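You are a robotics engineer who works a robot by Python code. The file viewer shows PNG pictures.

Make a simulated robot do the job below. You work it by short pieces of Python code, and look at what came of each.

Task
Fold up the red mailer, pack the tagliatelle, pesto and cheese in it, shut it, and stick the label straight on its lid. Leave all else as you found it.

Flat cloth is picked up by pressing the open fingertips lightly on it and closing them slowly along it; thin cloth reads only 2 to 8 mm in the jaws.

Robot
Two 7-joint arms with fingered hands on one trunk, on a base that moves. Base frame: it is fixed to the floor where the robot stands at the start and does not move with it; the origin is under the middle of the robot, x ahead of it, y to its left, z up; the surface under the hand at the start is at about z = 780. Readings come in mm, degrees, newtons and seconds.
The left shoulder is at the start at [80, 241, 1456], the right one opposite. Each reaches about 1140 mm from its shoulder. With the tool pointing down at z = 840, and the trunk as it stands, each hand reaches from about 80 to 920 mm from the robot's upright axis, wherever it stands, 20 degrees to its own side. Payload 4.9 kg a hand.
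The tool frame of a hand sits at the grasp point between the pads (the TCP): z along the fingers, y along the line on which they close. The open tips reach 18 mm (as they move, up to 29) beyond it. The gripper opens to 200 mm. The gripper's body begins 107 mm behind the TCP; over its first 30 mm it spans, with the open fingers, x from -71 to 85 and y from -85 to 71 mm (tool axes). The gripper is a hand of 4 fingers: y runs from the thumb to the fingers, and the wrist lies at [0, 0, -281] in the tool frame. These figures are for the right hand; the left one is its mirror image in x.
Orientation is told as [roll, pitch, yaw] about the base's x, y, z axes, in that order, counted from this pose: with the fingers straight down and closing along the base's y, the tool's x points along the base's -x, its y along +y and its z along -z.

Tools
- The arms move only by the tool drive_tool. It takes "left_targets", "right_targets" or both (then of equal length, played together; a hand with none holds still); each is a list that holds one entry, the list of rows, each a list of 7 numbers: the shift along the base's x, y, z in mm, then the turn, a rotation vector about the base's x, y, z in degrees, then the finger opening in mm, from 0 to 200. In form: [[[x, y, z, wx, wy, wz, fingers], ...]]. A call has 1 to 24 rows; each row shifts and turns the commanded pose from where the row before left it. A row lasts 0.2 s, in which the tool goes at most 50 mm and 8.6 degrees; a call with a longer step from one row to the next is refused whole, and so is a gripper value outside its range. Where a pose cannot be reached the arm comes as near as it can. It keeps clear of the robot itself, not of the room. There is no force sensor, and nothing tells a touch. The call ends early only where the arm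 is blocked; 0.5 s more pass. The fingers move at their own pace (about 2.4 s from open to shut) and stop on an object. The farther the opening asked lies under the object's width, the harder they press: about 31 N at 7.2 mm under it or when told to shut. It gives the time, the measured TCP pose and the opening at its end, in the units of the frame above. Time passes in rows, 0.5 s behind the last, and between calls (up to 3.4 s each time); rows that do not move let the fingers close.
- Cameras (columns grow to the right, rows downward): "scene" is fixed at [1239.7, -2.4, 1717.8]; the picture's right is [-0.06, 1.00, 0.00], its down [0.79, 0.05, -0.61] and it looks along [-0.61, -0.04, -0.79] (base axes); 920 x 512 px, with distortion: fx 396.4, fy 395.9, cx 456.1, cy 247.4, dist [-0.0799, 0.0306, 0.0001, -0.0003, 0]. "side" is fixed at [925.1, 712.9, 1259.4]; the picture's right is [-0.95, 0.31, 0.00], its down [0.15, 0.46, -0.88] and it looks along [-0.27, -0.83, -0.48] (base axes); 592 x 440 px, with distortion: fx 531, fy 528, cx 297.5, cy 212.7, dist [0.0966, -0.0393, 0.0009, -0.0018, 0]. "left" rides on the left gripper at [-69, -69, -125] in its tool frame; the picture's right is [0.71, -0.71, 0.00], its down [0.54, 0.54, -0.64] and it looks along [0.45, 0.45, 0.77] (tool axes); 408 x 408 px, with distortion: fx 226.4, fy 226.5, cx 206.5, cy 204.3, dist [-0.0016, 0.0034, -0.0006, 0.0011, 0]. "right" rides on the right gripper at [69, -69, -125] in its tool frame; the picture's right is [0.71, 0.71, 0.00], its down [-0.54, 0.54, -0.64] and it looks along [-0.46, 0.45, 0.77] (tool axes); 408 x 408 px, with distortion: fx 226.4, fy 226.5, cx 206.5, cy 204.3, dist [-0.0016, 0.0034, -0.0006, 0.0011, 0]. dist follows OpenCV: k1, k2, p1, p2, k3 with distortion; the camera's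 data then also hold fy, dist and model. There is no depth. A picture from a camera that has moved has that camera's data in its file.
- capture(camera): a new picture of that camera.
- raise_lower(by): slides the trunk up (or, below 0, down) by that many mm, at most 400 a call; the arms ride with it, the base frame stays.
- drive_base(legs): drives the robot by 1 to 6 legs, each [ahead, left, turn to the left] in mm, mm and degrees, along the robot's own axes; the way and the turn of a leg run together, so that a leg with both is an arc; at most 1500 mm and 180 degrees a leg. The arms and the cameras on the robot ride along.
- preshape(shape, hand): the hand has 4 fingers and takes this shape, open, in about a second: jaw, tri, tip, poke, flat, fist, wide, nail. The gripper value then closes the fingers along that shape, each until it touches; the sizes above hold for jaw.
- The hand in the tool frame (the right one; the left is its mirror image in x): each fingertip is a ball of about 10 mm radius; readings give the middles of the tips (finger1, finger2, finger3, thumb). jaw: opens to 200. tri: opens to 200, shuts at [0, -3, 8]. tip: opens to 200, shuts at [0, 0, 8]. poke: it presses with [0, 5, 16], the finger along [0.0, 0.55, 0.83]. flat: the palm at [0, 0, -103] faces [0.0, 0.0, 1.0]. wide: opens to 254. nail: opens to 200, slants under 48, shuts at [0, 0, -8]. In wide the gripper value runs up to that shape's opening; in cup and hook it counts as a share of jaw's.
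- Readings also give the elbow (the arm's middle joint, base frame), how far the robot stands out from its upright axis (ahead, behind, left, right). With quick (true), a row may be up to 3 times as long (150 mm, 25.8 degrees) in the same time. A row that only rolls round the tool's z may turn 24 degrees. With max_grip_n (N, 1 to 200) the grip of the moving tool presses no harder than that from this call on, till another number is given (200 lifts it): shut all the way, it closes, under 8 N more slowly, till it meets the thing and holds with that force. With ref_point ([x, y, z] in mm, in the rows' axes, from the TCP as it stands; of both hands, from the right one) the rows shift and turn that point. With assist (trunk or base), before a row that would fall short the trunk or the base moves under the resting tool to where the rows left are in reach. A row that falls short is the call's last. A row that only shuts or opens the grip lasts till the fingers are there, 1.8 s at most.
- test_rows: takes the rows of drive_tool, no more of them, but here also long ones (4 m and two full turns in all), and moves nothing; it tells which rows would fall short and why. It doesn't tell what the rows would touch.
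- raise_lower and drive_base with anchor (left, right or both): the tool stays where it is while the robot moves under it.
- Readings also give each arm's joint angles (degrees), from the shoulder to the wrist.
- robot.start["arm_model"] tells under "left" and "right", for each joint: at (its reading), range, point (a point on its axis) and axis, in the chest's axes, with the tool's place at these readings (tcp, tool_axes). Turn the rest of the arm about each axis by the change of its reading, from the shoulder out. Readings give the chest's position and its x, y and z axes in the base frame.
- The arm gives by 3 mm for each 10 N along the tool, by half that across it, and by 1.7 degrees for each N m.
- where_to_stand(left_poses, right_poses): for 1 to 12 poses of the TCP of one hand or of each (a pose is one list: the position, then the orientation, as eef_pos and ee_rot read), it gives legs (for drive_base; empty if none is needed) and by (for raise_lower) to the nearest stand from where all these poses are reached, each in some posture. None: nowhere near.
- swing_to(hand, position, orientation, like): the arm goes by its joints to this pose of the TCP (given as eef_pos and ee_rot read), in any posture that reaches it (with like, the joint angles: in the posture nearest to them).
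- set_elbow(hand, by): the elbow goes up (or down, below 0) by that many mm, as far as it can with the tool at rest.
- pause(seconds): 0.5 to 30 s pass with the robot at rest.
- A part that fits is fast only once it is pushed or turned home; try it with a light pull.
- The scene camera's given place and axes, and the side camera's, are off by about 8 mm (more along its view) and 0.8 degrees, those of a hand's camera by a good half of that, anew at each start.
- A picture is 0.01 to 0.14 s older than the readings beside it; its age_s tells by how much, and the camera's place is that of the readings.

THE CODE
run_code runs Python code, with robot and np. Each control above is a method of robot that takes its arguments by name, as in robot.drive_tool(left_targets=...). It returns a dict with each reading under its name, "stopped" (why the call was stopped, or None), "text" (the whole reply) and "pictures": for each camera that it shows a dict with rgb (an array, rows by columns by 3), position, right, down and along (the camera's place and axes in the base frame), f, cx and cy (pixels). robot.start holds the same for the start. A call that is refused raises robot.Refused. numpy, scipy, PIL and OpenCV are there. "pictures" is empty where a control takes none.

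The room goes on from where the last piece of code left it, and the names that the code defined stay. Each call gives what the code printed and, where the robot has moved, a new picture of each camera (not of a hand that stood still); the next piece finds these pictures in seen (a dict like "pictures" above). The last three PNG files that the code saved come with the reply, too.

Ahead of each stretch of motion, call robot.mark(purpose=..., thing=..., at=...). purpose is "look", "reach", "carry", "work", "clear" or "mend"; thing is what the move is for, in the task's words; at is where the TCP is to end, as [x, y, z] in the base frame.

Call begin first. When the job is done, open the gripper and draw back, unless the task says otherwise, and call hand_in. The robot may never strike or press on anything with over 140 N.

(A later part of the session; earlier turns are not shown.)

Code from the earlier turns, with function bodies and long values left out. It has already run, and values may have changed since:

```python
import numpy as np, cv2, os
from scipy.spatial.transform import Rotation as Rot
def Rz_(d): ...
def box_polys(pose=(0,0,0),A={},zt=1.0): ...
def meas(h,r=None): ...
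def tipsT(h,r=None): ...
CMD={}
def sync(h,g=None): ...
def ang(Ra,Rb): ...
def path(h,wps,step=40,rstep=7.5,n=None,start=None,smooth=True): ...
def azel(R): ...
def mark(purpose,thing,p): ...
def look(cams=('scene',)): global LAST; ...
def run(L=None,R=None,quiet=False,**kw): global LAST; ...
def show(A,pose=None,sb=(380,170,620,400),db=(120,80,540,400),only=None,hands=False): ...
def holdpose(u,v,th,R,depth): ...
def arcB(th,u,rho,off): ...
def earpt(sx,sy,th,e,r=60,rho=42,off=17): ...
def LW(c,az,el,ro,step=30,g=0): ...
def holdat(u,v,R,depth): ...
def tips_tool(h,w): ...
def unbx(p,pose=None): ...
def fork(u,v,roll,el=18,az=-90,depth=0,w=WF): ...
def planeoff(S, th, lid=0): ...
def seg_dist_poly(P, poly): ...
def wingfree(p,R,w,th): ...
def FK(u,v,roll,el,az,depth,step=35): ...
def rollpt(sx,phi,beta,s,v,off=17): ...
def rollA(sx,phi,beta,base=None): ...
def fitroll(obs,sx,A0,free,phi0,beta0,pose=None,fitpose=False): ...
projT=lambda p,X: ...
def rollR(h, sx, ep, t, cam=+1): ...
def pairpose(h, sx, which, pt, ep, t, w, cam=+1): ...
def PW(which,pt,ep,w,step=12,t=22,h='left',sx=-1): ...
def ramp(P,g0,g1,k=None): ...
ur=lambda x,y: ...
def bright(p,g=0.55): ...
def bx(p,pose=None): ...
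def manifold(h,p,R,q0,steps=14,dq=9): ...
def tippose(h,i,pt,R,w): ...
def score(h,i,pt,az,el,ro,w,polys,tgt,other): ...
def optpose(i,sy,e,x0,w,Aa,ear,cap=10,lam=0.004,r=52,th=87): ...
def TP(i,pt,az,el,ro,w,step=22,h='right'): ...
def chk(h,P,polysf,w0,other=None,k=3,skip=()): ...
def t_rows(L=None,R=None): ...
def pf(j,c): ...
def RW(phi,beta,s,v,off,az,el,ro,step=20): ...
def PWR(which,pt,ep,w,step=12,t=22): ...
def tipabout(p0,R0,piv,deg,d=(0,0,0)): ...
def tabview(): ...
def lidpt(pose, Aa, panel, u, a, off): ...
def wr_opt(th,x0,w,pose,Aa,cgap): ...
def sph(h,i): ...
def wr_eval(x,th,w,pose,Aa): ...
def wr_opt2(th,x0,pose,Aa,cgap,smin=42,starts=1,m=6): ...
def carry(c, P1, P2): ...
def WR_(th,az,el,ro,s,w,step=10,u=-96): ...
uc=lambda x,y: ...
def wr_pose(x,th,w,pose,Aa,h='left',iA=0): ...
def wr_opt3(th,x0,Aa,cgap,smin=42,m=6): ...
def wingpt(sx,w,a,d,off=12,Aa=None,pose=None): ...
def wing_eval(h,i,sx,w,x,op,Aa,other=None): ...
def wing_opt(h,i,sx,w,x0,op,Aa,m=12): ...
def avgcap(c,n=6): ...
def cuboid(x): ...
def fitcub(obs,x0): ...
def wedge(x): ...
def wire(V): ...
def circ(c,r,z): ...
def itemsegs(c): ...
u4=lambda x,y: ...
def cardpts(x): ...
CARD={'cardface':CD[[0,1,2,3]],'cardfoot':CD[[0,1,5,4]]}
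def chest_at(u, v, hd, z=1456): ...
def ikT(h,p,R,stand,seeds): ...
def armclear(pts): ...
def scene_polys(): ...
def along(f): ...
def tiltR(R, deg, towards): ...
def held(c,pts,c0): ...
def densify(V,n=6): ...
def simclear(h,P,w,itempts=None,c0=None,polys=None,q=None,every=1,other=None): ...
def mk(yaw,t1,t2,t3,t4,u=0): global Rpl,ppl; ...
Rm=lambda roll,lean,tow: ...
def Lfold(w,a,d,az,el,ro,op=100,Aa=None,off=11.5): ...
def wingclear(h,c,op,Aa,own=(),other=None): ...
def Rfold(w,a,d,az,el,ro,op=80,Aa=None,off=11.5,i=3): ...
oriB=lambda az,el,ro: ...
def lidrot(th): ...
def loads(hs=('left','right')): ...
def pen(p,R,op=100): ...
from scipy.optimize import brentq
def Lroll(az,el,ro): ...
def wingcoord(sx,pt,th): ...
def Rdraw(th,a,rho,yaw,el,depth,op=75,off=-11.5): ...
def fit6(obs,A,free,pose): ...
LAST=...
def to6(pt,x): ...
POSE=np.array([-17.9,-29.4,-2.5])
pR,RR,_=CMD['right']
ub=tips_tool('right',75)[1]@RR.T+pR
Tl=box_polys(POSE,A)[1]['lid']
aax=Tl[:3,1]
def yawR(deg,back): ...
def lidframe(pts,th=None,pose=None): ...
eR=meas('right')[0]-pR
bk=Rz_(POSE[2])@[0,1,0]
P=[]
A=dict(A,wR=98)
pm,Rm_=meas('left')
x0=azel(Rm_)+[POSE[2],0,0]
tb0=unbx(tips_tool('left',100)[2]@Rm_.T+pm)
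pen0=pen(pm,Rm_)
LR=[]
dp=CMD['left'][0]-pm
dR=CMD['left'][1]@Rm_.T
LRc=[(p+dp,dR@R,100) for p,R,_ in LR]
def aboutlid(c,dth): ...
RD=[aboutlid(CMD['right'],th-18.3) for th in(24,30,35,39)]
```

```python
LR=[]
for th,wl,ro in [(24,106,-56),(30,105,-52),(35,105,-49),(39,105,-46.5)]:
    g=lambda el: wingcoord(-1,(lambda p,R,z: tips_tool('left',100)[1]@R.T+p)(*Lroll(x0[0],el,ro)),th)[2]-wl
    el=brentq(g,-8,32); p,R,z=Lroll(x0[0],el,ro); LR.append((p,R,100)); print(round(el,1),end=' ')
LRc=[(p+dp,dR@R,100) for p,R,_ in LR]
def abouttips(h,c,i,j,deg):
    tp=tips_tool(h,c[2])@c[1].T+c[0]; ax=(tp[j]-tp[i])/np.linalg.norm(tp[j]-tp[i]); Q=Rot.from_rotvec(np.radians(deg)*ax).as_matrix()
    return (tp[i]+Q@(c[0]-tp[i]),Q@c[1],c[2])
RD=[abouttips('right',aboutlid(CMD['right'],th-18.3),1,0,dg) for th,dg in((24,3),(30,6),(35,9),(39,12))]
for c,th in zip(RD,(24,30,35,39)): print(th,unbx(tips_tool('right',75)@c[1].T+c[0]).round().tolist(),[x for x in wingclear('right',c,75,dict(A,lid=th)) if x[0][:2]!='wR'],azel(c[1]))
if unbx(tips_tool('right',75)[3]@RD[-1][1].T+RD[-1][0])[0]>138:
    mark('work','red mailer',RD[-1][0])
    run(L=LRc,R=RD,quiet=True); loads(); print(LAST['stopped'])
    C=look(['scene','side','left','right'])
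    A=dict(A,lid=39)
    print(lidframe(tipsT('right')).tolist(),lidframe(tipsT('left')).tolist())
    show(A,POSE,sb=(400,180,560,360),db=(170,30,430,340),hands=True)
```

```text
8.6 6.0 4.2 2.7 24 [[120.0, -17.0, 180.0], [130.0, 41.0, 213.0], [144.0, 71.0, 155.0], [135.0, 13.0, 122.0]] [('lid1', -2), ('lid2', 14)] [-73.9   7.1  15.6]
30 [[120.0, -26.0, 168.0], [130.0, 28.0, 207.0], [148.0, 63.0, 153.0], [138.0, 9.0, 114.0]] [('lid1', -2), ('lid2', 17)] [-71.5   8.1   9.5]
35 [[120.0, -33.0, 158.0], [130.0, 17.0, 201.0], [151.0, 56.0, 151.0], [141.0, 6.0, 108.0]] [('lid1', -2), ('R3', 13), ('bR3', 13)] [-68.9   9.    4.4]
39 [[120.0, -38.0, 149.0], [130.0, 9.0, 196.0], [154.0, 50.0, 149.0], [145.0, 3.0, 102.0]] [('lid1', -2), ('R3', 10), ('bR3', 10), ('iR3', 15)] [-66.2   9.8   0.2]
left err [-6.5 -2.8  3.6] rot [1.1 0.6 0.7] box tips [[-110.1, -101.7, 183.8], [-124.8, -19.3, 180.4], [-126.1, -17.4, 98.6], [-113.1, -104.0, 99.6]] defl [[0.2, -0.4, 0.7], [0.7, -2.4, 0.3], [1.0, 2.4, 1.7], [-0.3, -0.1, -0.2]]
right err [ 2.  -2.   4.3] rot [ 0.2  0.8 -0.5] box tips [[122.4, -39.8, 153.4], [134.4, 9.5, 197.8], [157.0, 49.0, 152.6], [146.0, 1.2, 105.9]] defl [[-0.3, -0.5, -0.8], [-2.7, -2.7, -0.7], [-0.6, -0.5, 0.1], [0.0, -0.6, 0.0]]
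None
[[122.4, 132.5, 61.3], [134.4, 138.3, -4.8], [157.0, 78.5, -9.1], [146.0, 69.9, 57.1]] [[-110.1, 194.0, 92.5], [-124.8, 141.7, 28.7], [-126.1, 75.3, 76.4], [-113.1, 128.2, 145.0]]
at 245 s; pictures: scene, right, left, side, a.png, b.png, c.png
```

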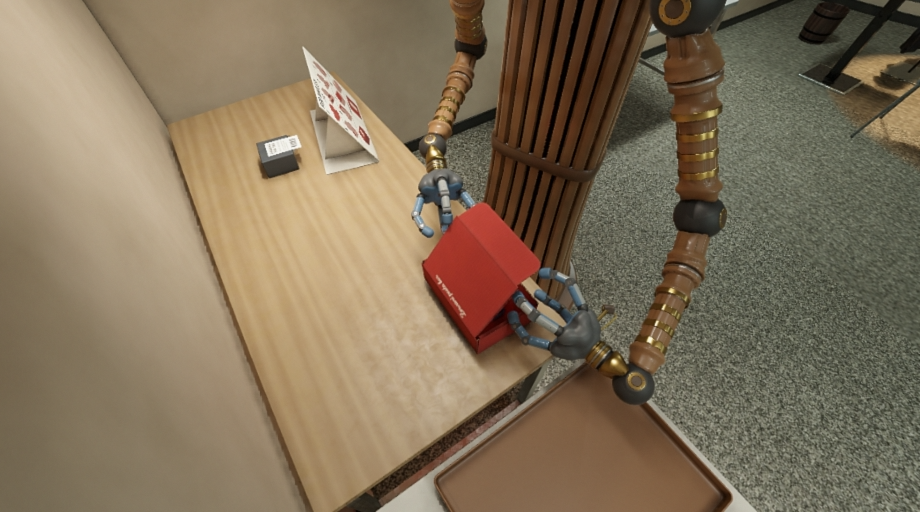

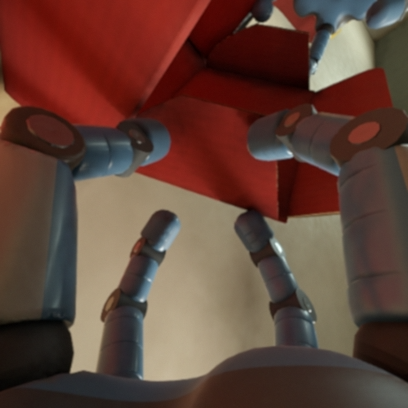

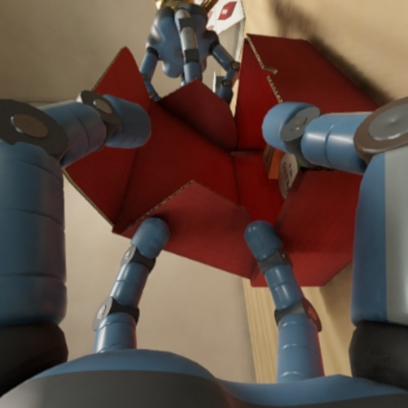

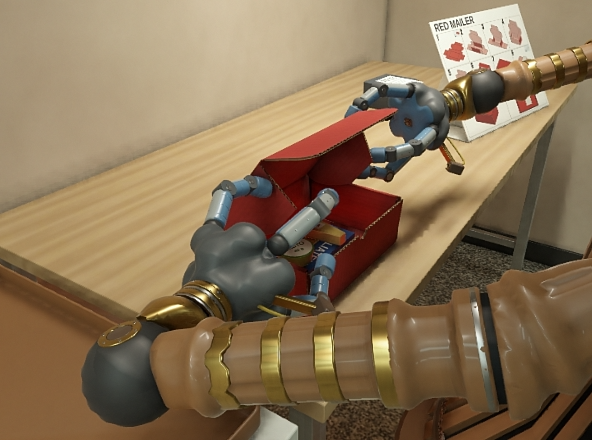

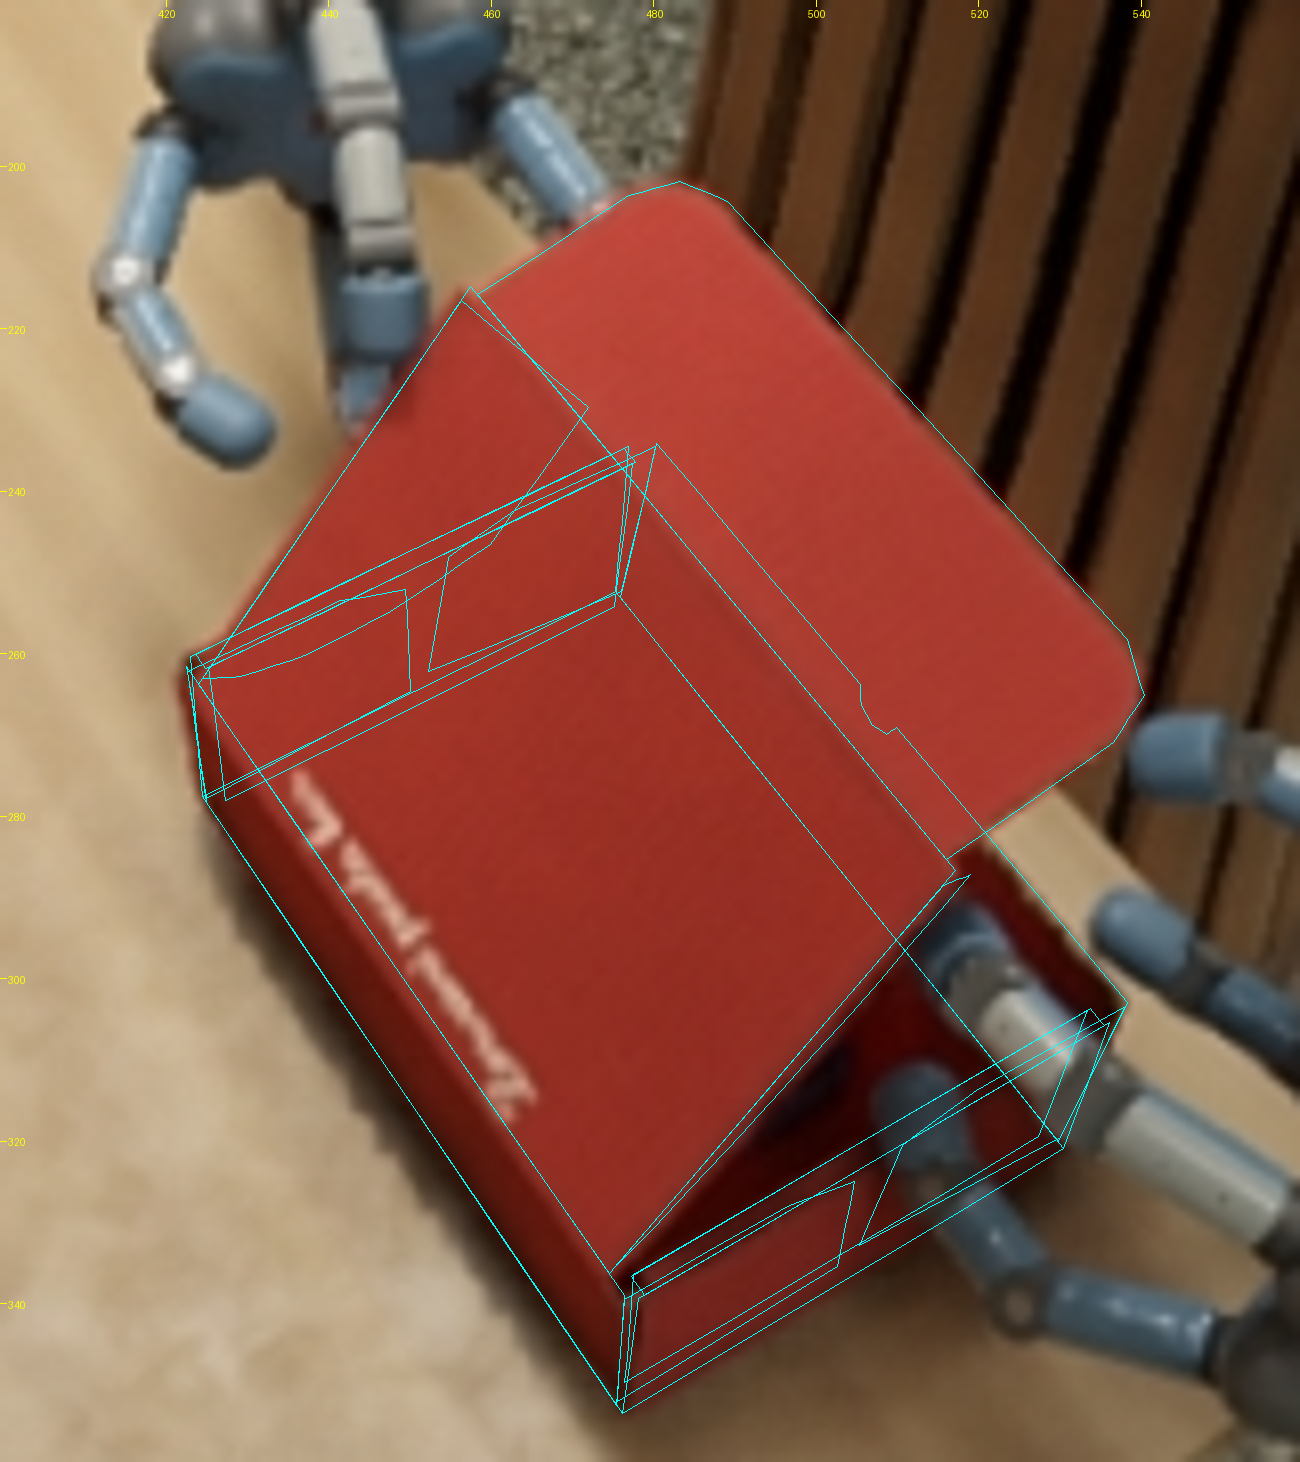

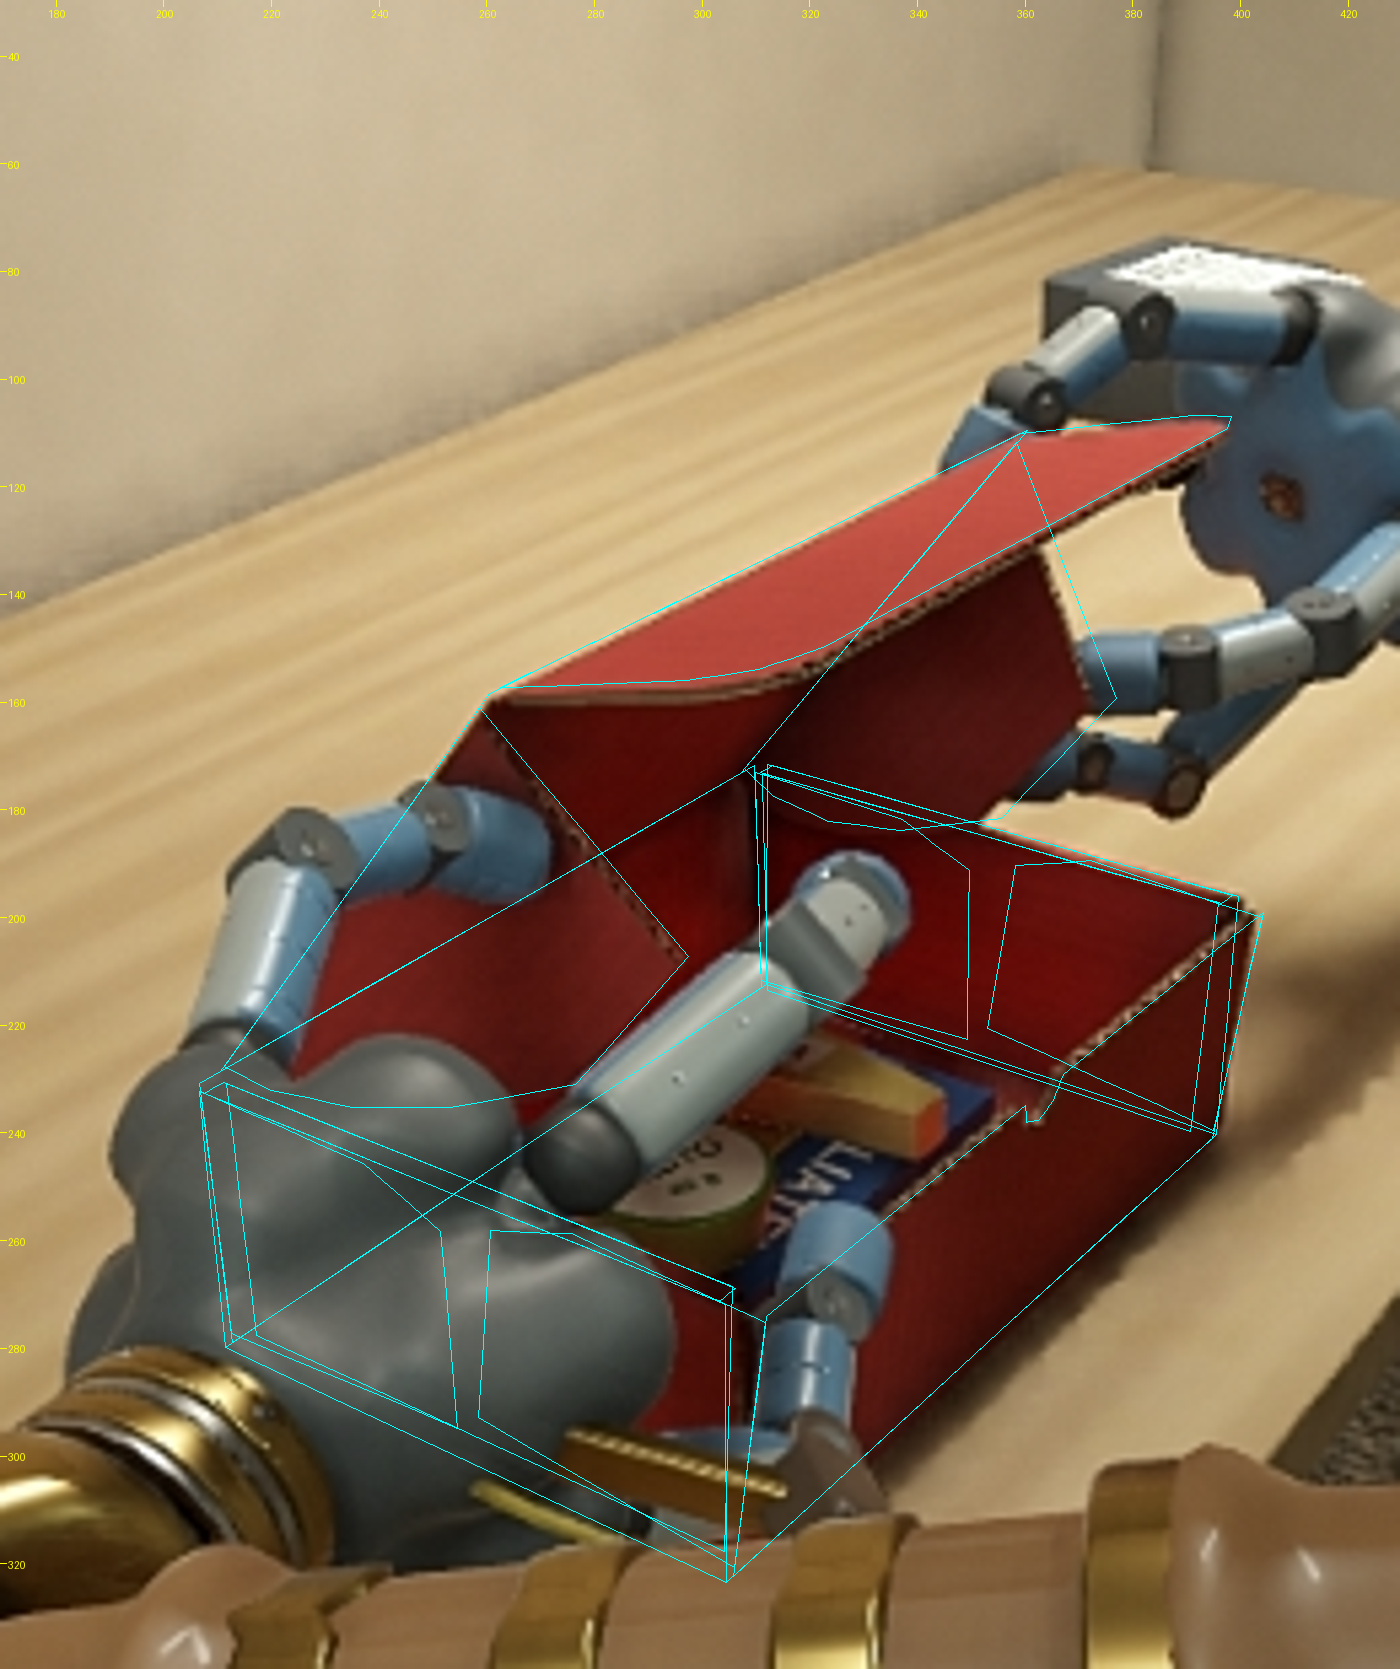

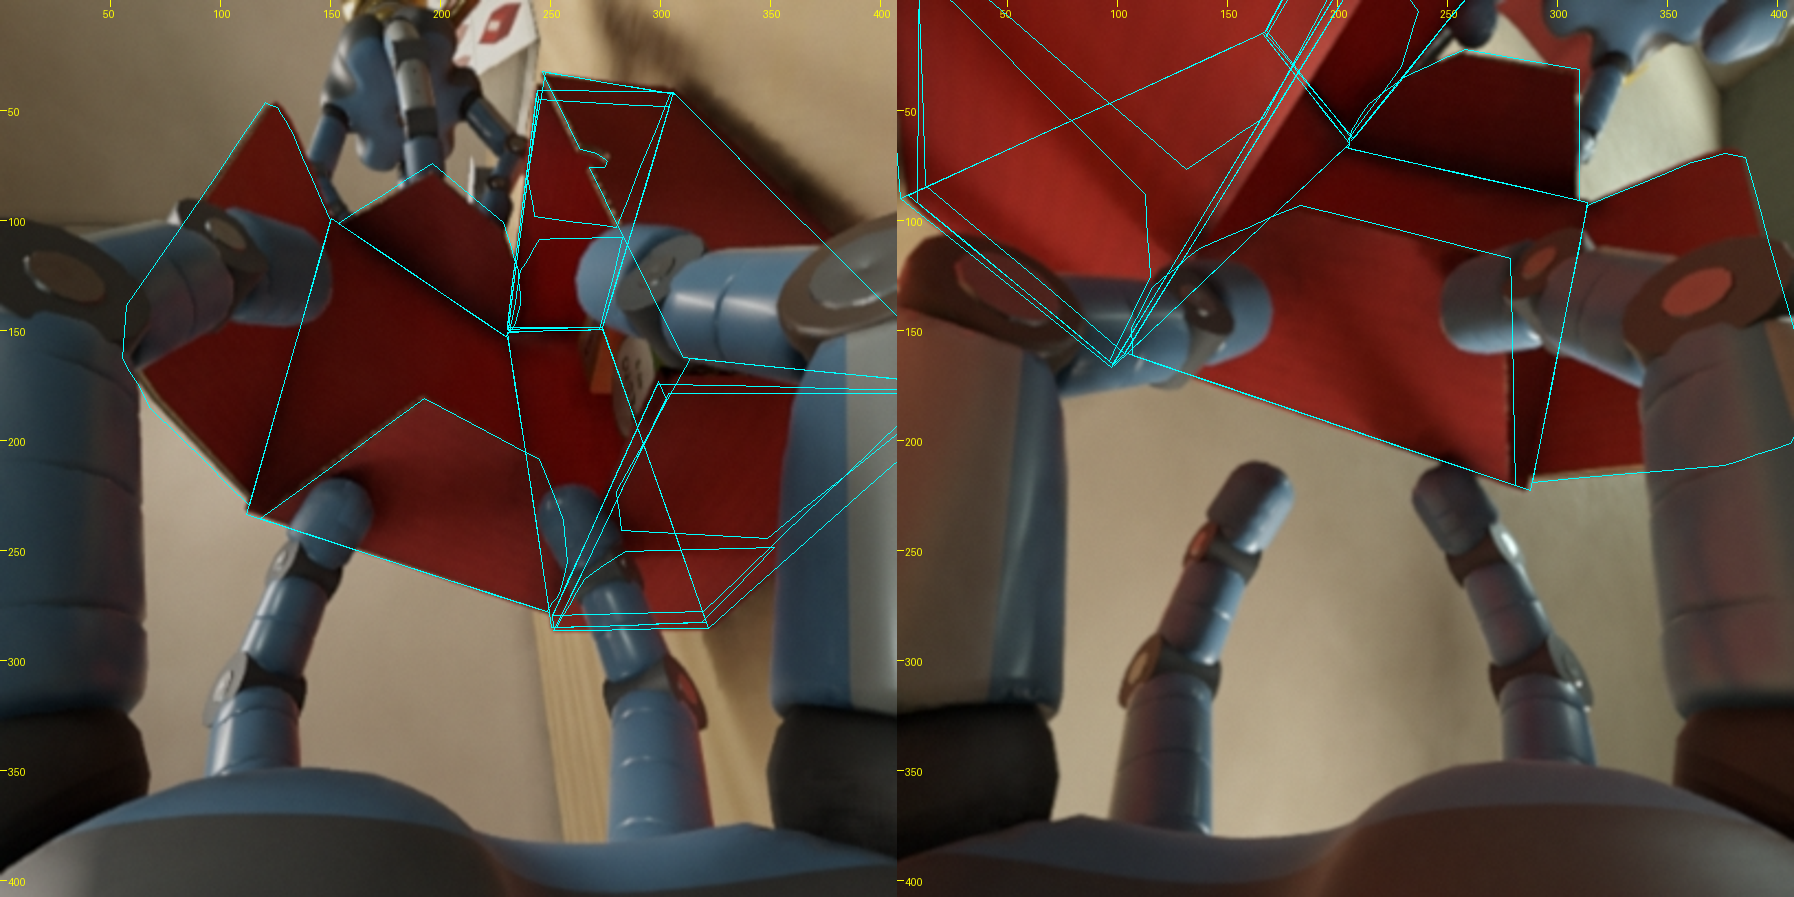

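```python
A=dict(A,lid=39,wL=88,wR=88,tuck=38)
def Ypose(Fp,Bp,el,op=None):
    x=(Fp-Bp); L=np.linalg.norm(x); x=x/L; ub=Rz_(POSE[2])@[1,0,0]
    e1=-ub-(-ub@x)*x; e1/=np.linalg.norm(e1); e2=np.cross(x,e1); e2*=-np.sign(e2[2])
    z=np.cos(np.radians(el))*e1+np.sin(np.radians(el))*e2; R=np.c_[x,np.cross(z,x),z]; w=min(200,L-20) if op is None else op
    return (tippose('right',0,Fp,R,w),R,w)
def tuckpt(th,t,u,s,off=11.7): return lidpt(POSE,dict(A,lid=th+2,tuck=t),'tuck',u,168+s,-off)
Yspec=[(37,38,56,92,(104,112,100),45),(44,40,56,92,(104,110,92),45),(50,44,56,92,(104,108,84),45),(54,52,56,92,(104,106,76),45),(56,62,56,92,(104,104,72),45),(57,73,55,92,(104,101,68),45),(58,84,53,92,(104,100.5,67),45),(59,94,51,92,(104,100.5,66),45),(60,103,49,92,(104,100.5,65),45),(64,104,44,92,(104,100.5,64),45),(68,103,38,92,(104,100.5,63),45),(71,101,34,92,(104,100.5,62),45)]
def Yeval(spec,show_=True):
    out=[]
    for th,t,s,u,bp,el in spec:
        c=Ypose(tuckpt(th,t,u,s),bx(bp),el); out.append(c); Aa=dict(A,lid=th+2,tuck=t)
        if show_: print(th,t,'w',round(c[2]),'TCP',unbx(c[0]).round().tolist(),(azel(c[1])+[POSE[2],0,0]).round().tolist(),unbx(tips_tool('right',c[2])@c[1].T+c[0]).round().tolist(),wingclear('right',c,c[2],Aa)[:5],'tucktip',unbx(tuckpt(th,t,0,77.3,0))[1:].round().tolist())
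    return out
Y=Yeval(Yspec)
simclear('right',[Y[0]]*3+Y,200,polys=CARD,every=3)
```

```text
37 38 w 200 TCP [103.0, 25.0, 179.0] [-121.0, 35.0, 51.0] [[92.0, -63.0, 244.0], [20.0, 74.0, 232.0], [104.0, 106.0, 105.0], [175.0, -31.0, 117.0]] [('tuck0', 0), ('lid2', 15), ('B2', 15), ('wR2', 20), ('bR2', 25)] tucktip [-87.0, 239.0]
44 40 w 200 TCP [103.0, 12.0, 166.0] [-118.0, 37.0, 45.0] [[92.0, -82.0, 223.0], [20.0, 56.0, 223.0], [103.0, 99.0, 99.0], [175.0, -38.0, 99.0]] [('tuck0', 0), ('lid2', 6), ('B2', 7), ('wR2', 14), ('bR2', 19)] tucktip [-105.0, 213.0]
50 44 w 200 TCP [103.0, 2.0, 151.0] [-114.0, 39.0, 40.0] [[92.0, -96.0, 200.0], [20.0, 41.0, 212.0], [103.0, 95.0, 92.0], [175.0, -43.0, 80.0]] [('lid2', -2), ('B2', -2), ('tuck0', 0), ('wR2', 7), ('bR2', 12)] tucktip [-117.0, 187.0]
54 52 w 200 TCP [103.0, -3.0, 136.0] [-112.0, 41.0, 35.0] [[92.0, -104.0, 179.0], [20.0, 32.0, 199.0], [103.0, 93.0, 82.0], [175.0, -43.0, 63.0]] [('B2', -7), ('lid2', -7), ('tuck0', 0), ('wR2', 2), ('bR2', 6)] tucktip [-121.0, 162.0]
56 62 w 200 TCP [103.0, -2.0, 124.0] [-109.0, 42.0, 32.0] [[92.0, -105.0, 162.0], [20.0, 30.0, 189.0], [104.0, 96.0, 75.0], [175.0, -39.0, 49.0]] [('B2', -4), ('lid2', -3), ('wR2', 0), ('tuck0', 0), ('bR2', 4)] tucktip [-119.0, 142.0]
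57 73 w 199 TCP [104.0, 2.0, 114.0] [-108.0, 42.0, 30.0] [[92.0, -102.0, 150.0], [21.0, 32.0, 179.0], [104.0, 101.0, 68.0], [175.0, -33.0, 39.0]] [('tuck0', 0), ('B2', 1), ('lid2', 1), ('wR2', 3), ('R2', 6)] tucktip [-111.0, 126.0]
58 84 w 189 TCP [104.0, 4.0, 108.0] [-106.0, 43.0, 28.0] [[92.0, -95.0, 139.0], [24.0, 32.0, 171.0], [104.0, 100.0, 67.0], [172.0, -27.0, 35.0]] [('tuck0', 0), ('B2', 1), ('lid2', 2), ('wR2', 4), ('R2', 6)] tucktip [-101.0, 113.0]
59 94 w 180 TCP [104.0, 7.0, 104.0] [-105.0, 43.0, 26.0] [[92.0, -89.0, 131.0], [27.0, 33.0, 164.0], [104.0, 100.0, 66.0], [169.0, -21.0, 33.0]] [('tuck0', 0), ('B2', 1), ('lid2', 3), ('wR2', 6), ('lid0', 7)] tucktip [-90.0, 102.0]
60 103 w 173 TCP [104.0, 11.0, 100.0] [-104.0, 43.0, 25.0] [[92.0, -82.0, 125.0], [30.0, 34.0, 158.0], [104.0, 100.0, 65.0], [166.0, -16.0, 32.0]] [('tuck0', -1), ('B2', 1), ('lid0', 4), ('lid2', 5), ('wR0', 5)] tucktip [-79.0, 95.0]
64 104 w 171 TCP [104.0, 10.0, 96.0] [-102.0, 44.0, 23.0] [[92.0, -83.0, 117.0], [31.0, 32.0, 154.0], [104.0, 100.0, 64.0], [165.0, -14.0, 27.0]] [('tuck0', -2), ('B2', 1), ('lid0', 1), ('wR0', 3), ('lid2', 5)] tucktip [-78.0, 82.0]
68 103 w 172 TCP [104.0, 9.0, 93.0] [-101.0, 44.0, 21.0] [[92.0, -84.0, 112.0], [30.0, 29.0, 152.0], [104.0, 100.0, 63.0], [166.0, -13.0, 23.0]] [('tuck0', -3), ('lid0', -2), ('B2', 1), ('wR0', 2), ('lid2', 4)] tucktip [-79.0, 71.0]
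71 101 w 172 TCP [104.0, 8.0, 90.0] [-100.0, 44.0, 19.0] [[92.0, -86.0, 107.0], [30.0, 27.0, 150.0], [104.0, 100.0, 62.0], [166.0, -13.0, 19.0]] [('lid0', -4), ('tuck0', -3), ('B2', 1), ('wR0', 2), ('lid2', 4)] tucktip [-81.0, 63.0]
0 [87, -9, 179] [('table', 94), ('cardface', 328)] item  arm (204, 'cardface') [-64, -18, 58, 119, 70, -92, -18] 0 [533, -222, 244]
3 [87, -9, 179] [('table', 94), ('cardface', 328)] item  arm (204, 'cardface') [-64, -18, 58, 119, 70, -92, -18] 0 [533, -222, 244]
6 [85, -37, 136] [('table', 52), ('cardface', 329)] item  arm (213, 'cardface') [-56, -25, 41, 124, 60, -79, -25] 0 [580, -255, 258]
9 [86, -30, 108] [('table', 21), ('cardface', 326)] item  arm (213, 'cardface') [-55, -27, 38, 123, 56, -73, -29] 0 [590, -262, 262]
12 [86, -24, 96] [('table', 7), ('cardface', 326)] item  arm (213, 'cardface') [-54, -28, 36, 122, 53, -70, -31] 0 [595, -265, 265]
14 [86, -26, 90] [('table', 0), ('cardface', 327)] item  arm (215, 'cardface') [-54, -29, 34, 123, 50, -67, -32] 0 [601, -268, 268]
at 245 s; pictures: none, as the robot has not moved
```

```python
def backpt(Fp,u,v,z):
    f=unbx(Fp); dz2=220**2-(u-f[0])**2-(v-f[1])**2
    zz=f[2]-np.sqrt(max(dz2,0)); return (u,v,max(z,zz))
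Ysp=[(37,38,52,86,(110,110,100),45),(44,40,52,86,(110,106,92),45),(50,44,52,86,(110,103,84),45),(54,52,52,86,(110,102,76),46),(56,62,52,86,(110,101,72),47),(57,73,52,86,(110,100.5,70),49),(58,84,51,86,(110,100.5,69),52),(59,94,50,86,(110,100.5,68),55),(60,102,48,86,(110,100.5,67),58),(64,103,44,86,(110,100.5,65),61),(68,102,39,86,(110,100.5,63),64),(71,100,35,86,(110,100.5,62),67)]
Yspec=[(th,t,s,u,backpt(tuckpt(th,t,u,s),*bp),el) for th,t,s,u,bp,el in Ysp]
Y=Yeval(Yspec)
simclear('right',[Y[0]]*3+Y,200,polys=CARD,every=3)
```

```text
37 38 w 200 TCP [104.0, 28.0, 179.0] [-119.0, 37.0, 52.0] [[86.0, -59.0, 243.0], [21.0, 81.0, 229.0], [110.0, 110.0, 105.0], [175.0, -30.0, 119.0]] [('tuck0', 0), ('lid2', 18), ('B2', 18), ('wR2', 20), ('bR2', 25)] tucktip [-87.0, 239.0]
44 40 w 200 TCP [104.0, 16.0, 169.0] [-114.0, 40.0, 44.0] [[86.0, -78.0, 222.0], [21.0, 63.0, 224.0], [110.0, 106.0, 105.0], [175.0, -35.0, 103.0]] [('tuck0', 0), ('lid2', 15), ('B2', 15), ('wR2', 17), ('bR2', 22)] tucktip [-105.0, 213.0]
50 44 w 200 TCP [104.0, 7.0, 157.0] [-109.0, 42.0, 37.0] [[86.0, -92.0, 200.0], [21.0, 48.0, 217.0], [110.0, 103.0, 102.0], [175.0, -37.0, 86.0]] [('tuck0', 0), ('lid2', 11), ('B2', 11), ('wR2', 14), ('bR2', 19)] tucktip [-117.0, 187.0]
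54 52 w 200 TCP [104.0, 3.0, 144.0] [-106.0, 44.0, 32.0] [[86.0, -100.0, 180.0], [19.0, 38.0, 206.0], [110.0, 102.0, 97.0], [177.0, -36.0, 71.0]] [('tuck0', 0), ('lid2', 7), ('B2', 7), ('wR2', 10), ('bR2', 15)] tucktip [-121.0, 162.0]
56 62 w 200 TCP [103.0, 1.0, 129.0] [-107.0, 45.0, 32.0] [[86.0, -102.0, 164.0], [18.0, 36.0, 190.0], [110.0, 101.0, 82.0], [178.0, -37.0, 57.0]] [('tuck0', 0), ('B2', 1), ('lid2', 1), ('wR2', 4), ('bR2', 9)] tucktip [-119.0, 142.0]
57 73 w 197 TCP [103.0, 2.0, 117.0] [-108.0, 47.0, 33.0] [[86.0, -99.0, 151.0], [17.0, 36.0, 173.0], [110.0, 101.0, 70.0], [179.0, -35.0, 48.0]] [('tuck0', 0), ('B2', 1), ('lid2', 1), ('wR2', 3), ('R2', 5)] tucktip [-111.0, 126.0]
58 84 w 189 TCP [103.0, 5.0, 111.0] [-108.0, 50.0, 32.0] [[86.0, -94.0, 140.0], [16.0, 34.0, 162.0], [110.0, 101.0, 69.0], [180.0, -28.0, 48.0]] [('tuck0', 0), ('B2', 1), ('lid2', 2), ('wR2', 4), ('lid0', 6)] tucktip [-101.0, 113.0]
59 94 w 181 TCP [103.0, 8.0, 106.0] [-109.0, 53.0, 32.0] [[86.0, -88.0, 132.0], [16.0, 34.0, 151.0], [110.0, 101.0, 68.0], [180.0, -22.0, 49.0]] [('tuck0', 0), ('B2', 1), ('lid0', 1), ('lid2', 3), ('wR2', 5)] tucktip [-90.0, 102.0]
60 102 w 174 TCP [102.0, 11.0, 103.0] [-111.0, 56.0, 33.0] [[86.0, -83.0, 126.0], [16.0, 35.0, 142.0], [110.0, 101.0, 67.0], [180.0, -17.0, 51.0]] [('lid0', -2), ('tuck0', -2), ('B2', 1), ('wR0', 3), ('lid2', 5)] tucktip [-80.0, 95.0]
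64 103 w 173 TCP [102.0, 10.0, 98.0] [-111.0, 59.0, 32.0] [[86.0, -83.0, 118.0], [14.0, 32.0, 133.0], [110.0, 101.0, 65.0], [182.0, -14.0, 49.0]] [('lid0', -3), ('tuck0', -3), ('B2', 1), ('wR0', 4), ('lid2', 4)] tucktip [-79.0, 83.0]
68 102 w 173 TCP [101.0, 9.0, 94.0] [-112.0, 62.0, 32.0] [[86.0, -85.0, 111.0], [12.0, 29.0, 125.0], [110.0, 101.0, 63.0], [184.0, -13.0, 49.0]] [('tuck0', -4), ('lid0', -4), ('B2', 1), ('lid1', 4), ('lid2', 4)] tucktip [-80.0, 71.0]
71 100 w 174 TCP [101.0, 8.0, 91.0] [-113.0, 65.0, 33.0] [[86.0, -87.0, 106.0], [9.0, 26.0, 119.0], [110.0, 101.0, 62.0], [187.0, -13.0, 50.0]] [('tuck0', -3), ('lid0', -3), ('lid1', 0), ('B2', 1), ('lid2', 4)] tucktip [-82.0, 63.0]
0 [87, -6, 179] [('table', 95), ('cardface', 330)] item  arm (215, 'cardface') [-60, -17, 54, 121, 67, -94, -16] 0 [521, -233, 240]
3 [87, -6, 179] [('table', 95), ('cardface', 330)] item  arm (215, 'cardface') [-60, -17, 54, 121, 67, -94, -16] 0 [521, -233, 240]
6 [86, -31, 144] [('table', 61), ('cardface', 339)] item  arm (226, 'cardface') [-52, -25, 38, 128, 53, -80, -22] 0 [573, -266, 256]
9 [85, -29, 111] [('table', 34), ('tray', 321)] item  arm (224, 'cardface') [-55, -23, 38, 124, 48, -83, -22] 0 [560, -255, 251]
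12 [84, -24, 98] [('table', 33), ('cart', 304)] item  arm (225, 'cardface') [-61, -19, 41, 124, 39, -91, -20] 0 [532, -237, 243]
14 [83, -26, 91] [('table', 35), ('cart', 293)] item  arm (224, 'cardface') [-66, -17, 43, 123, 33, -96, -19] 0 [513, -227, 239]
at 245 s; pictures: none, as the robot has not moved
```

```python
Ysp=[(37,38,52,84,(114,110,100),34),(44,40,52,84,(114,106,92),37),(50,44,52,84,(114,103,84),40),(54,52,52,83,(114,102,76),43),(56,62,52,82,(114,101,74),45),(57,73,52,81,(114,100.5,73),46),(58,84,52,80,(114,100.5,73),47),(59,94,51,80,(114,100.5,73),48),(60,102,50,80,(114,100.5,73),50),(64,101,46,80,(114,100.5,71),55),(68,99,41,80,(114,100.5,69),61),(71,97,36,80,(114,100.5,67),66)]
Yspec=[(th,t,s,u,backpt(tuckpt(th,t,u,s),*bp),el) for th,t,s,u,bp,el in Ysp]
Y=Yeval(Yspec)
sync('right',75); cR=CMD['right']
U=Rz_(POSE[2])@[1,0,0]; V=Rz_(POSE[2])@[0,1,0]; Z=np.array([0,0,1.])
from scipy.spatial.transform import Slerp as SL_
sl=SL_([0,1],Rot.from_matrix(np.array([cR[1],Y[0][1]]))); Ri=lambda s: sl(s).as_matrix()
print('turn',ang(cR[1],Y[0][1]))
Tn=path('right',[(cR[0]+20*U+3*Z,Ri(0.14),90,22),(bx([172,16,178]),Ri(0.45),150,30),(bx([160,32,203]),Ri(0.78),200,30),(Y[0][0]+14*U+5*V+19*Z,Ri(1),200,30),(Y[0][0]+1.0*Z,Ri(1),200,16)])
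ws=np.interp(np.arange(len(Tn)),[0,1,4,len(Tn)],[90,115,200,200]); Tn=[(p,R,float(w)) for (p,R,_),w in zip(Tn,ws)]
for c in Tn: print(round(c[2]),unbx(c[0]).round().tolist(),unbx(tips_tool('right',c[2])@c[1].T+c[0]).round().tolist(),wingclear('right',c,c[2],A)[:4])
t_rows(R=Tn+Y[1:])
```

```text
37 38 w 200 TCP [106.0, 27.0, 179.0] [-108.0, 30.0, 46.0] [[84.0, -59.0, 243.0], [38.0, 89.0, 240.0], [114.0, 110.0, 106.0], [160.0, -39.0, 109.0]] [('tuck0', 0), ('lid2', 18), ('B2', 19), ('wR2', 19), ('bR2', 24)] tucktip [-87.0, 239.0]
44 40 w 200 TCP [105.0, 16.0, 169.0] [-106.0, 34.0, 40.0] [[84.0, -78.0, 222.0], [33.0, 68.0, 234.0], [114.0, 106.0, 106.0], [165.0, -41.0, 95.0]] [('tuck0', 0), ('lid2', 16), ('B2', 16), ('wR2', 17), ('bR2', 21)] tucktip [-105.0, 213.0]
50 44 w 200 TCP [105.0, 7.0, 157.0] [-104.0, 38.0, 34.0] [[84.0, -92.0, 200.0], [29.0, 51.0, 224.0], [114.0, 103.0, 104.0], [169.0, -41.0, 81.0]] [('tuck0', 0), ('lid2', 13), ('B2', 13), ('wR2', 14), ('bR2', 18)] tucktip [-117.0, 187.0]
54 52 w 200 TCP [104.0, 2.0, 145.0] [-102.0, 42.0, 30.0] [[83.0, -100.0, 180.0], [24.0, 41.0, 210.0], [114.0, 102.0, 99.0], [173.0, -39.0, 69.0]] [('tuck0', 0), ('B2', 8), ('lid2', 8), ('wR2', 10), ('bR2', 14)] tucktip [-121.0, 162.0]
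56 62 w 200 TCP [104.0, 1.0, 130.0] [-103.0, 44.0, 30.0] [[82.0, -102.0, 164.0], [21.0, 38.0, 193.0], [114.0, 101.0, 85.0], [175.0, -39.0, 56.0]] [('tuck0', 0), ('lid2', 1), ('B2', 1), ('wR2', 3), ('bR2', 8)] tucktip [-119.0, 142.0]
57 73 w 197 TCP [103.0, 2.0, 118.0] [-104.0, 45.0, 31.0] [[81.0, -99.0, 151.0], [20.0, 39.0, 178.0], [114.0, 101.0, 73.0], [175.0, -38.0, 46.0]] [('tuck0', 0), ('B2', 0), ('lid2', 1), ('wR2', 3), ('R2', 3)] tucktip [-111.0, 126.0]
58 84 w 189 TCP [102.0, 4.0, 112.0] [-101.0, 47.0, 28.0] [[80.0, -95.0, 140.0], [22.0, 38.0, 170.0], [114.0, 101.0, 73.0], [172.0, -32.0, 43.0]] [('tuck0', 0), ('B2', 0), ('lid2', 1), ('wR2', 3), ('R2', 4)] tucktip [-101.0, 113.0]
59 94 w 181 TCP [102.0, 7.0, 108.0] [-99.0, 48.0, 26.0] [[80.0, -89.0, 131.0], [23.0, 38.0, 162.0], [114.0, 100.0, 73.0], [171.0, -26.0, 41.0]] [('tuck0', 0), ('B2', 0), ('lid2', 2), ('lid0', 3), ('wR2', 4)] tucktip [-90.0, 102.0]
60 102 w 174 TCP [102.0, 9.0, 105.0] [-99.0, 50.0, 24.0] [[80.0, -83.0, 125.0], [24.0, 38.0, 155.0], [114.0, 101.0, 73.0], [170.0, -21.0, 42.0]] [('lid0', 0), ('tuck0', 0), ('B2', 0), ('lid2', 2), ('wR0', 4)] tucktip [-80.0, 95.0]
64 101 w 174 TCP [102.0, 8.0, 100.0] [-100.0, 55.0, 24.0] [[80.0, -85.0, 117.0], [19.0, 34.0, 145.0], [114.0, 101.0, 71.0], [175.0, -19.0, 43.0]] [('tuck0', 0), ('B2', 1), ('lid0', 1), ('lid2', 3), ('wR2', 5)] tucktip [-82.0, 83.0]
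68 99 w 175 TCP [101.0, 7.0, 97.0] [-102.0, 61.0, 26.0] [[80.0, -87.0, 110.0], [13.0, 31.0, 133.0], [114.0, 101.0, 69.0], [181.0, -18.0, 46.0]] [('tuck0', 0), ('lid0', 0), ('B2', 1), ('lid2', 3), ('wR2', 5)] tucktip [-84.0, 72.0]
71 97 w 176 TCP [100.0, 7.0, 94.0] [-106.0, 65.0, 29.0] [[80.0, -89.0, 106.0], [9.0, 29.0, 123.0], [114.0, 100.0, 67.0], [185.0, -18.0, 51.0]] [('tuck0', 0), ('lid0', 0), ('B2', 1), ('lid2', 3), ('wR2', 5)] tucktip [-86.0, 64.0]
turn 52.72199807341222
90 [166.0, 1.0, 158.0] [[141.0, -48.0, 161.0], [148.0, 12.0, 209.0], [177.0, 56.0, 151.0], [169.0, -5.0, 102.0]] [('wR0', 7), ('lid1', 19), ('wR1', 19), ('tuck1', 29)]
115 [170.0, 5.0, 164.0] [[144.0, -56.0, 174.0], [146.0, 24.0, 225.0], [182.0, 71.0, 150.0], [179.0, -9.0, 99.0]] [('wR0', 16), ('wR1', 30), ('lid1', 30), ('tuck1', 35)]
143 [172.0, 13.0, 175.0] [[145.0, -62.0, 193.0], [140.0, 41.0, 245.0], [185.0, 91.0, 151.0], [189.0, -12.0, 98.0]] [('wR0', 28), ('tuck0', 35), ('bR3', 47), ('R3', 47)]
172 [171.0, 21.0, 186.0] [[143.0, -66.0, 215.0], [130.0, 60.0, 263.0], [184.0, 109.0, 149.0], [198.0, -17.0, 101.0]] [('tuck0', 20), ('wR0', 42), ('lid0', 47), ('R3', 56)]
200 [166.0, 28.0, 198.0] [[139.0, -69.0, 242.0], [113.0, 79.0, 281.0], [179.0, 125.0, 148.0], [204.0, -23.0, 109.0]] [('tuck0', 12), ('lid0', 53), ('wR0', 56), ('bR3', 65)]
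200 [158.0, 32.0, 203.0] [[133.0, -62.0, 255.0], [99.0, 88.0, 277.0], [168.0, 124.0, 143.0], [202.0, -26.0, 121.0]] [('tuck0', 16), ('lid0', 51), ('wR0', 56), ('R2', 67)]
200 [130.0, 33.0, 200.0] [[107.0, -57.0, 261.0], [65.0, 93.0, 266.0], [138.0, 118.0, 131.0], [181.0, -31.0, 126.0]] [('tuck0', 18), ('lid2', 43), ('wR2', 43), ('B2', 45)]
200 [113.0, 31.0, 194.0] [[91.0, -55.0, 258.0], [45.0, 93.0, 255.0], [121.0, 114.0, 121.0], [167.0, -35.0, 124.0]] [('tuck0', 15), ('lid2', 31), ('wR2', 31), ('wR3', 32)]
200 [106.0, 27.0, 180.0] [[84.0, -59.0, 244.0], [38.0, 89.0, 241.0], [114.0, 110.0, 107.0], [160.0, -39.0, 110.0]] [('tuck0', 1), ('lid2', 19), ('B2', 20), ('wR2', 20)]
20 rows: every row is in reach
at 245 s; pictures: scene, side
```

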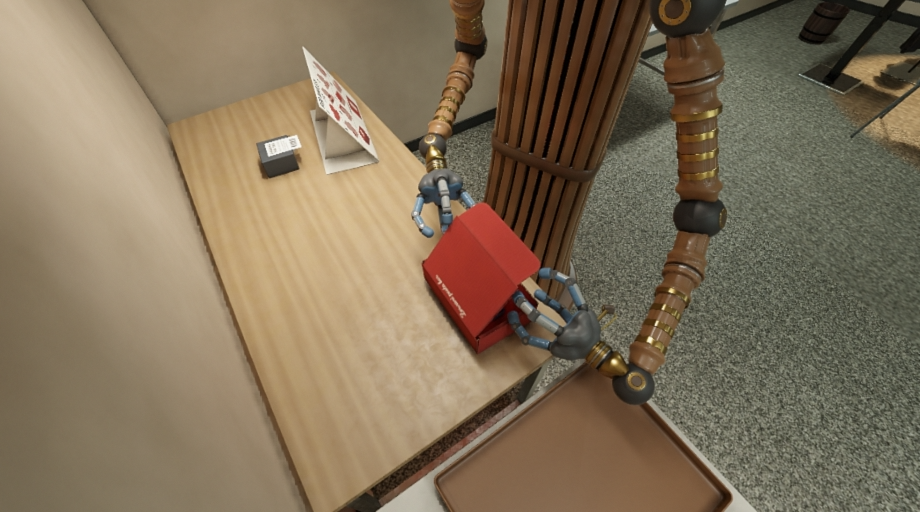

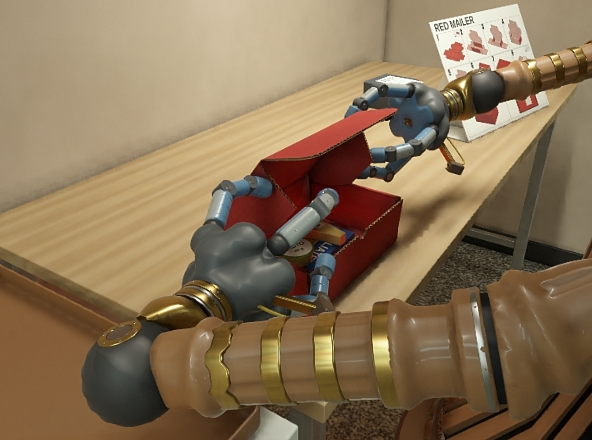

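```python
ws=[95,135,175,200,200,200,200,200,200]; du=[2,4,4,4,4,4,0,0,0]; dz=[0,0,0,2,4,5,5,2,0]
Tn2=[(p+a*U+b*Z,R,w) for (p,R,_),w,a,b in zip(Tn,ws,du,dz)]
mark('reach','red mailer',Y[0][0])
run(R=Tn2,quiet=True); loads(); print(LAST['stopped'])
C=look(['scene','side','left','right'])
show(dict(A,wL=105),POSE,sb=(400,180,560,360),db=(170,30,430,340),hands=True)
```

```text
left err [-4.  -0.7  3.1] rot [1.  0.3 0.2] box tips [[-108.2, -99.6, 183.4], [-122.8, -16.1, 181.5], [-124.3, -19.6, 95.3], [-110.8, -102.0, 99.2]] defl [[0.2, -0.4, 0.7], [0.3, -0.5, -0.2], [0.3, -2.5, -0.2], [-0.3, -0.1, -0.2]]
right err [ 0.3  5.3 -2.3] rot [ 0.8 -0.9 -0.1] box tips [[84.0, -54.2, 240.5], [35.0, 95.5, 241.8], [120.4, 123.7, 102.9], [161.1, -32.4, 108.1]] defl [[-0.8, -0.1, -1.0], [0.7, 4.0, 0.0], [-8.6, -0.6, -4.2], [0.1, 0.1, -0.2]]
None
at 248 s; pictures: scene, right, left, side, a.png, b.png, c.png
```

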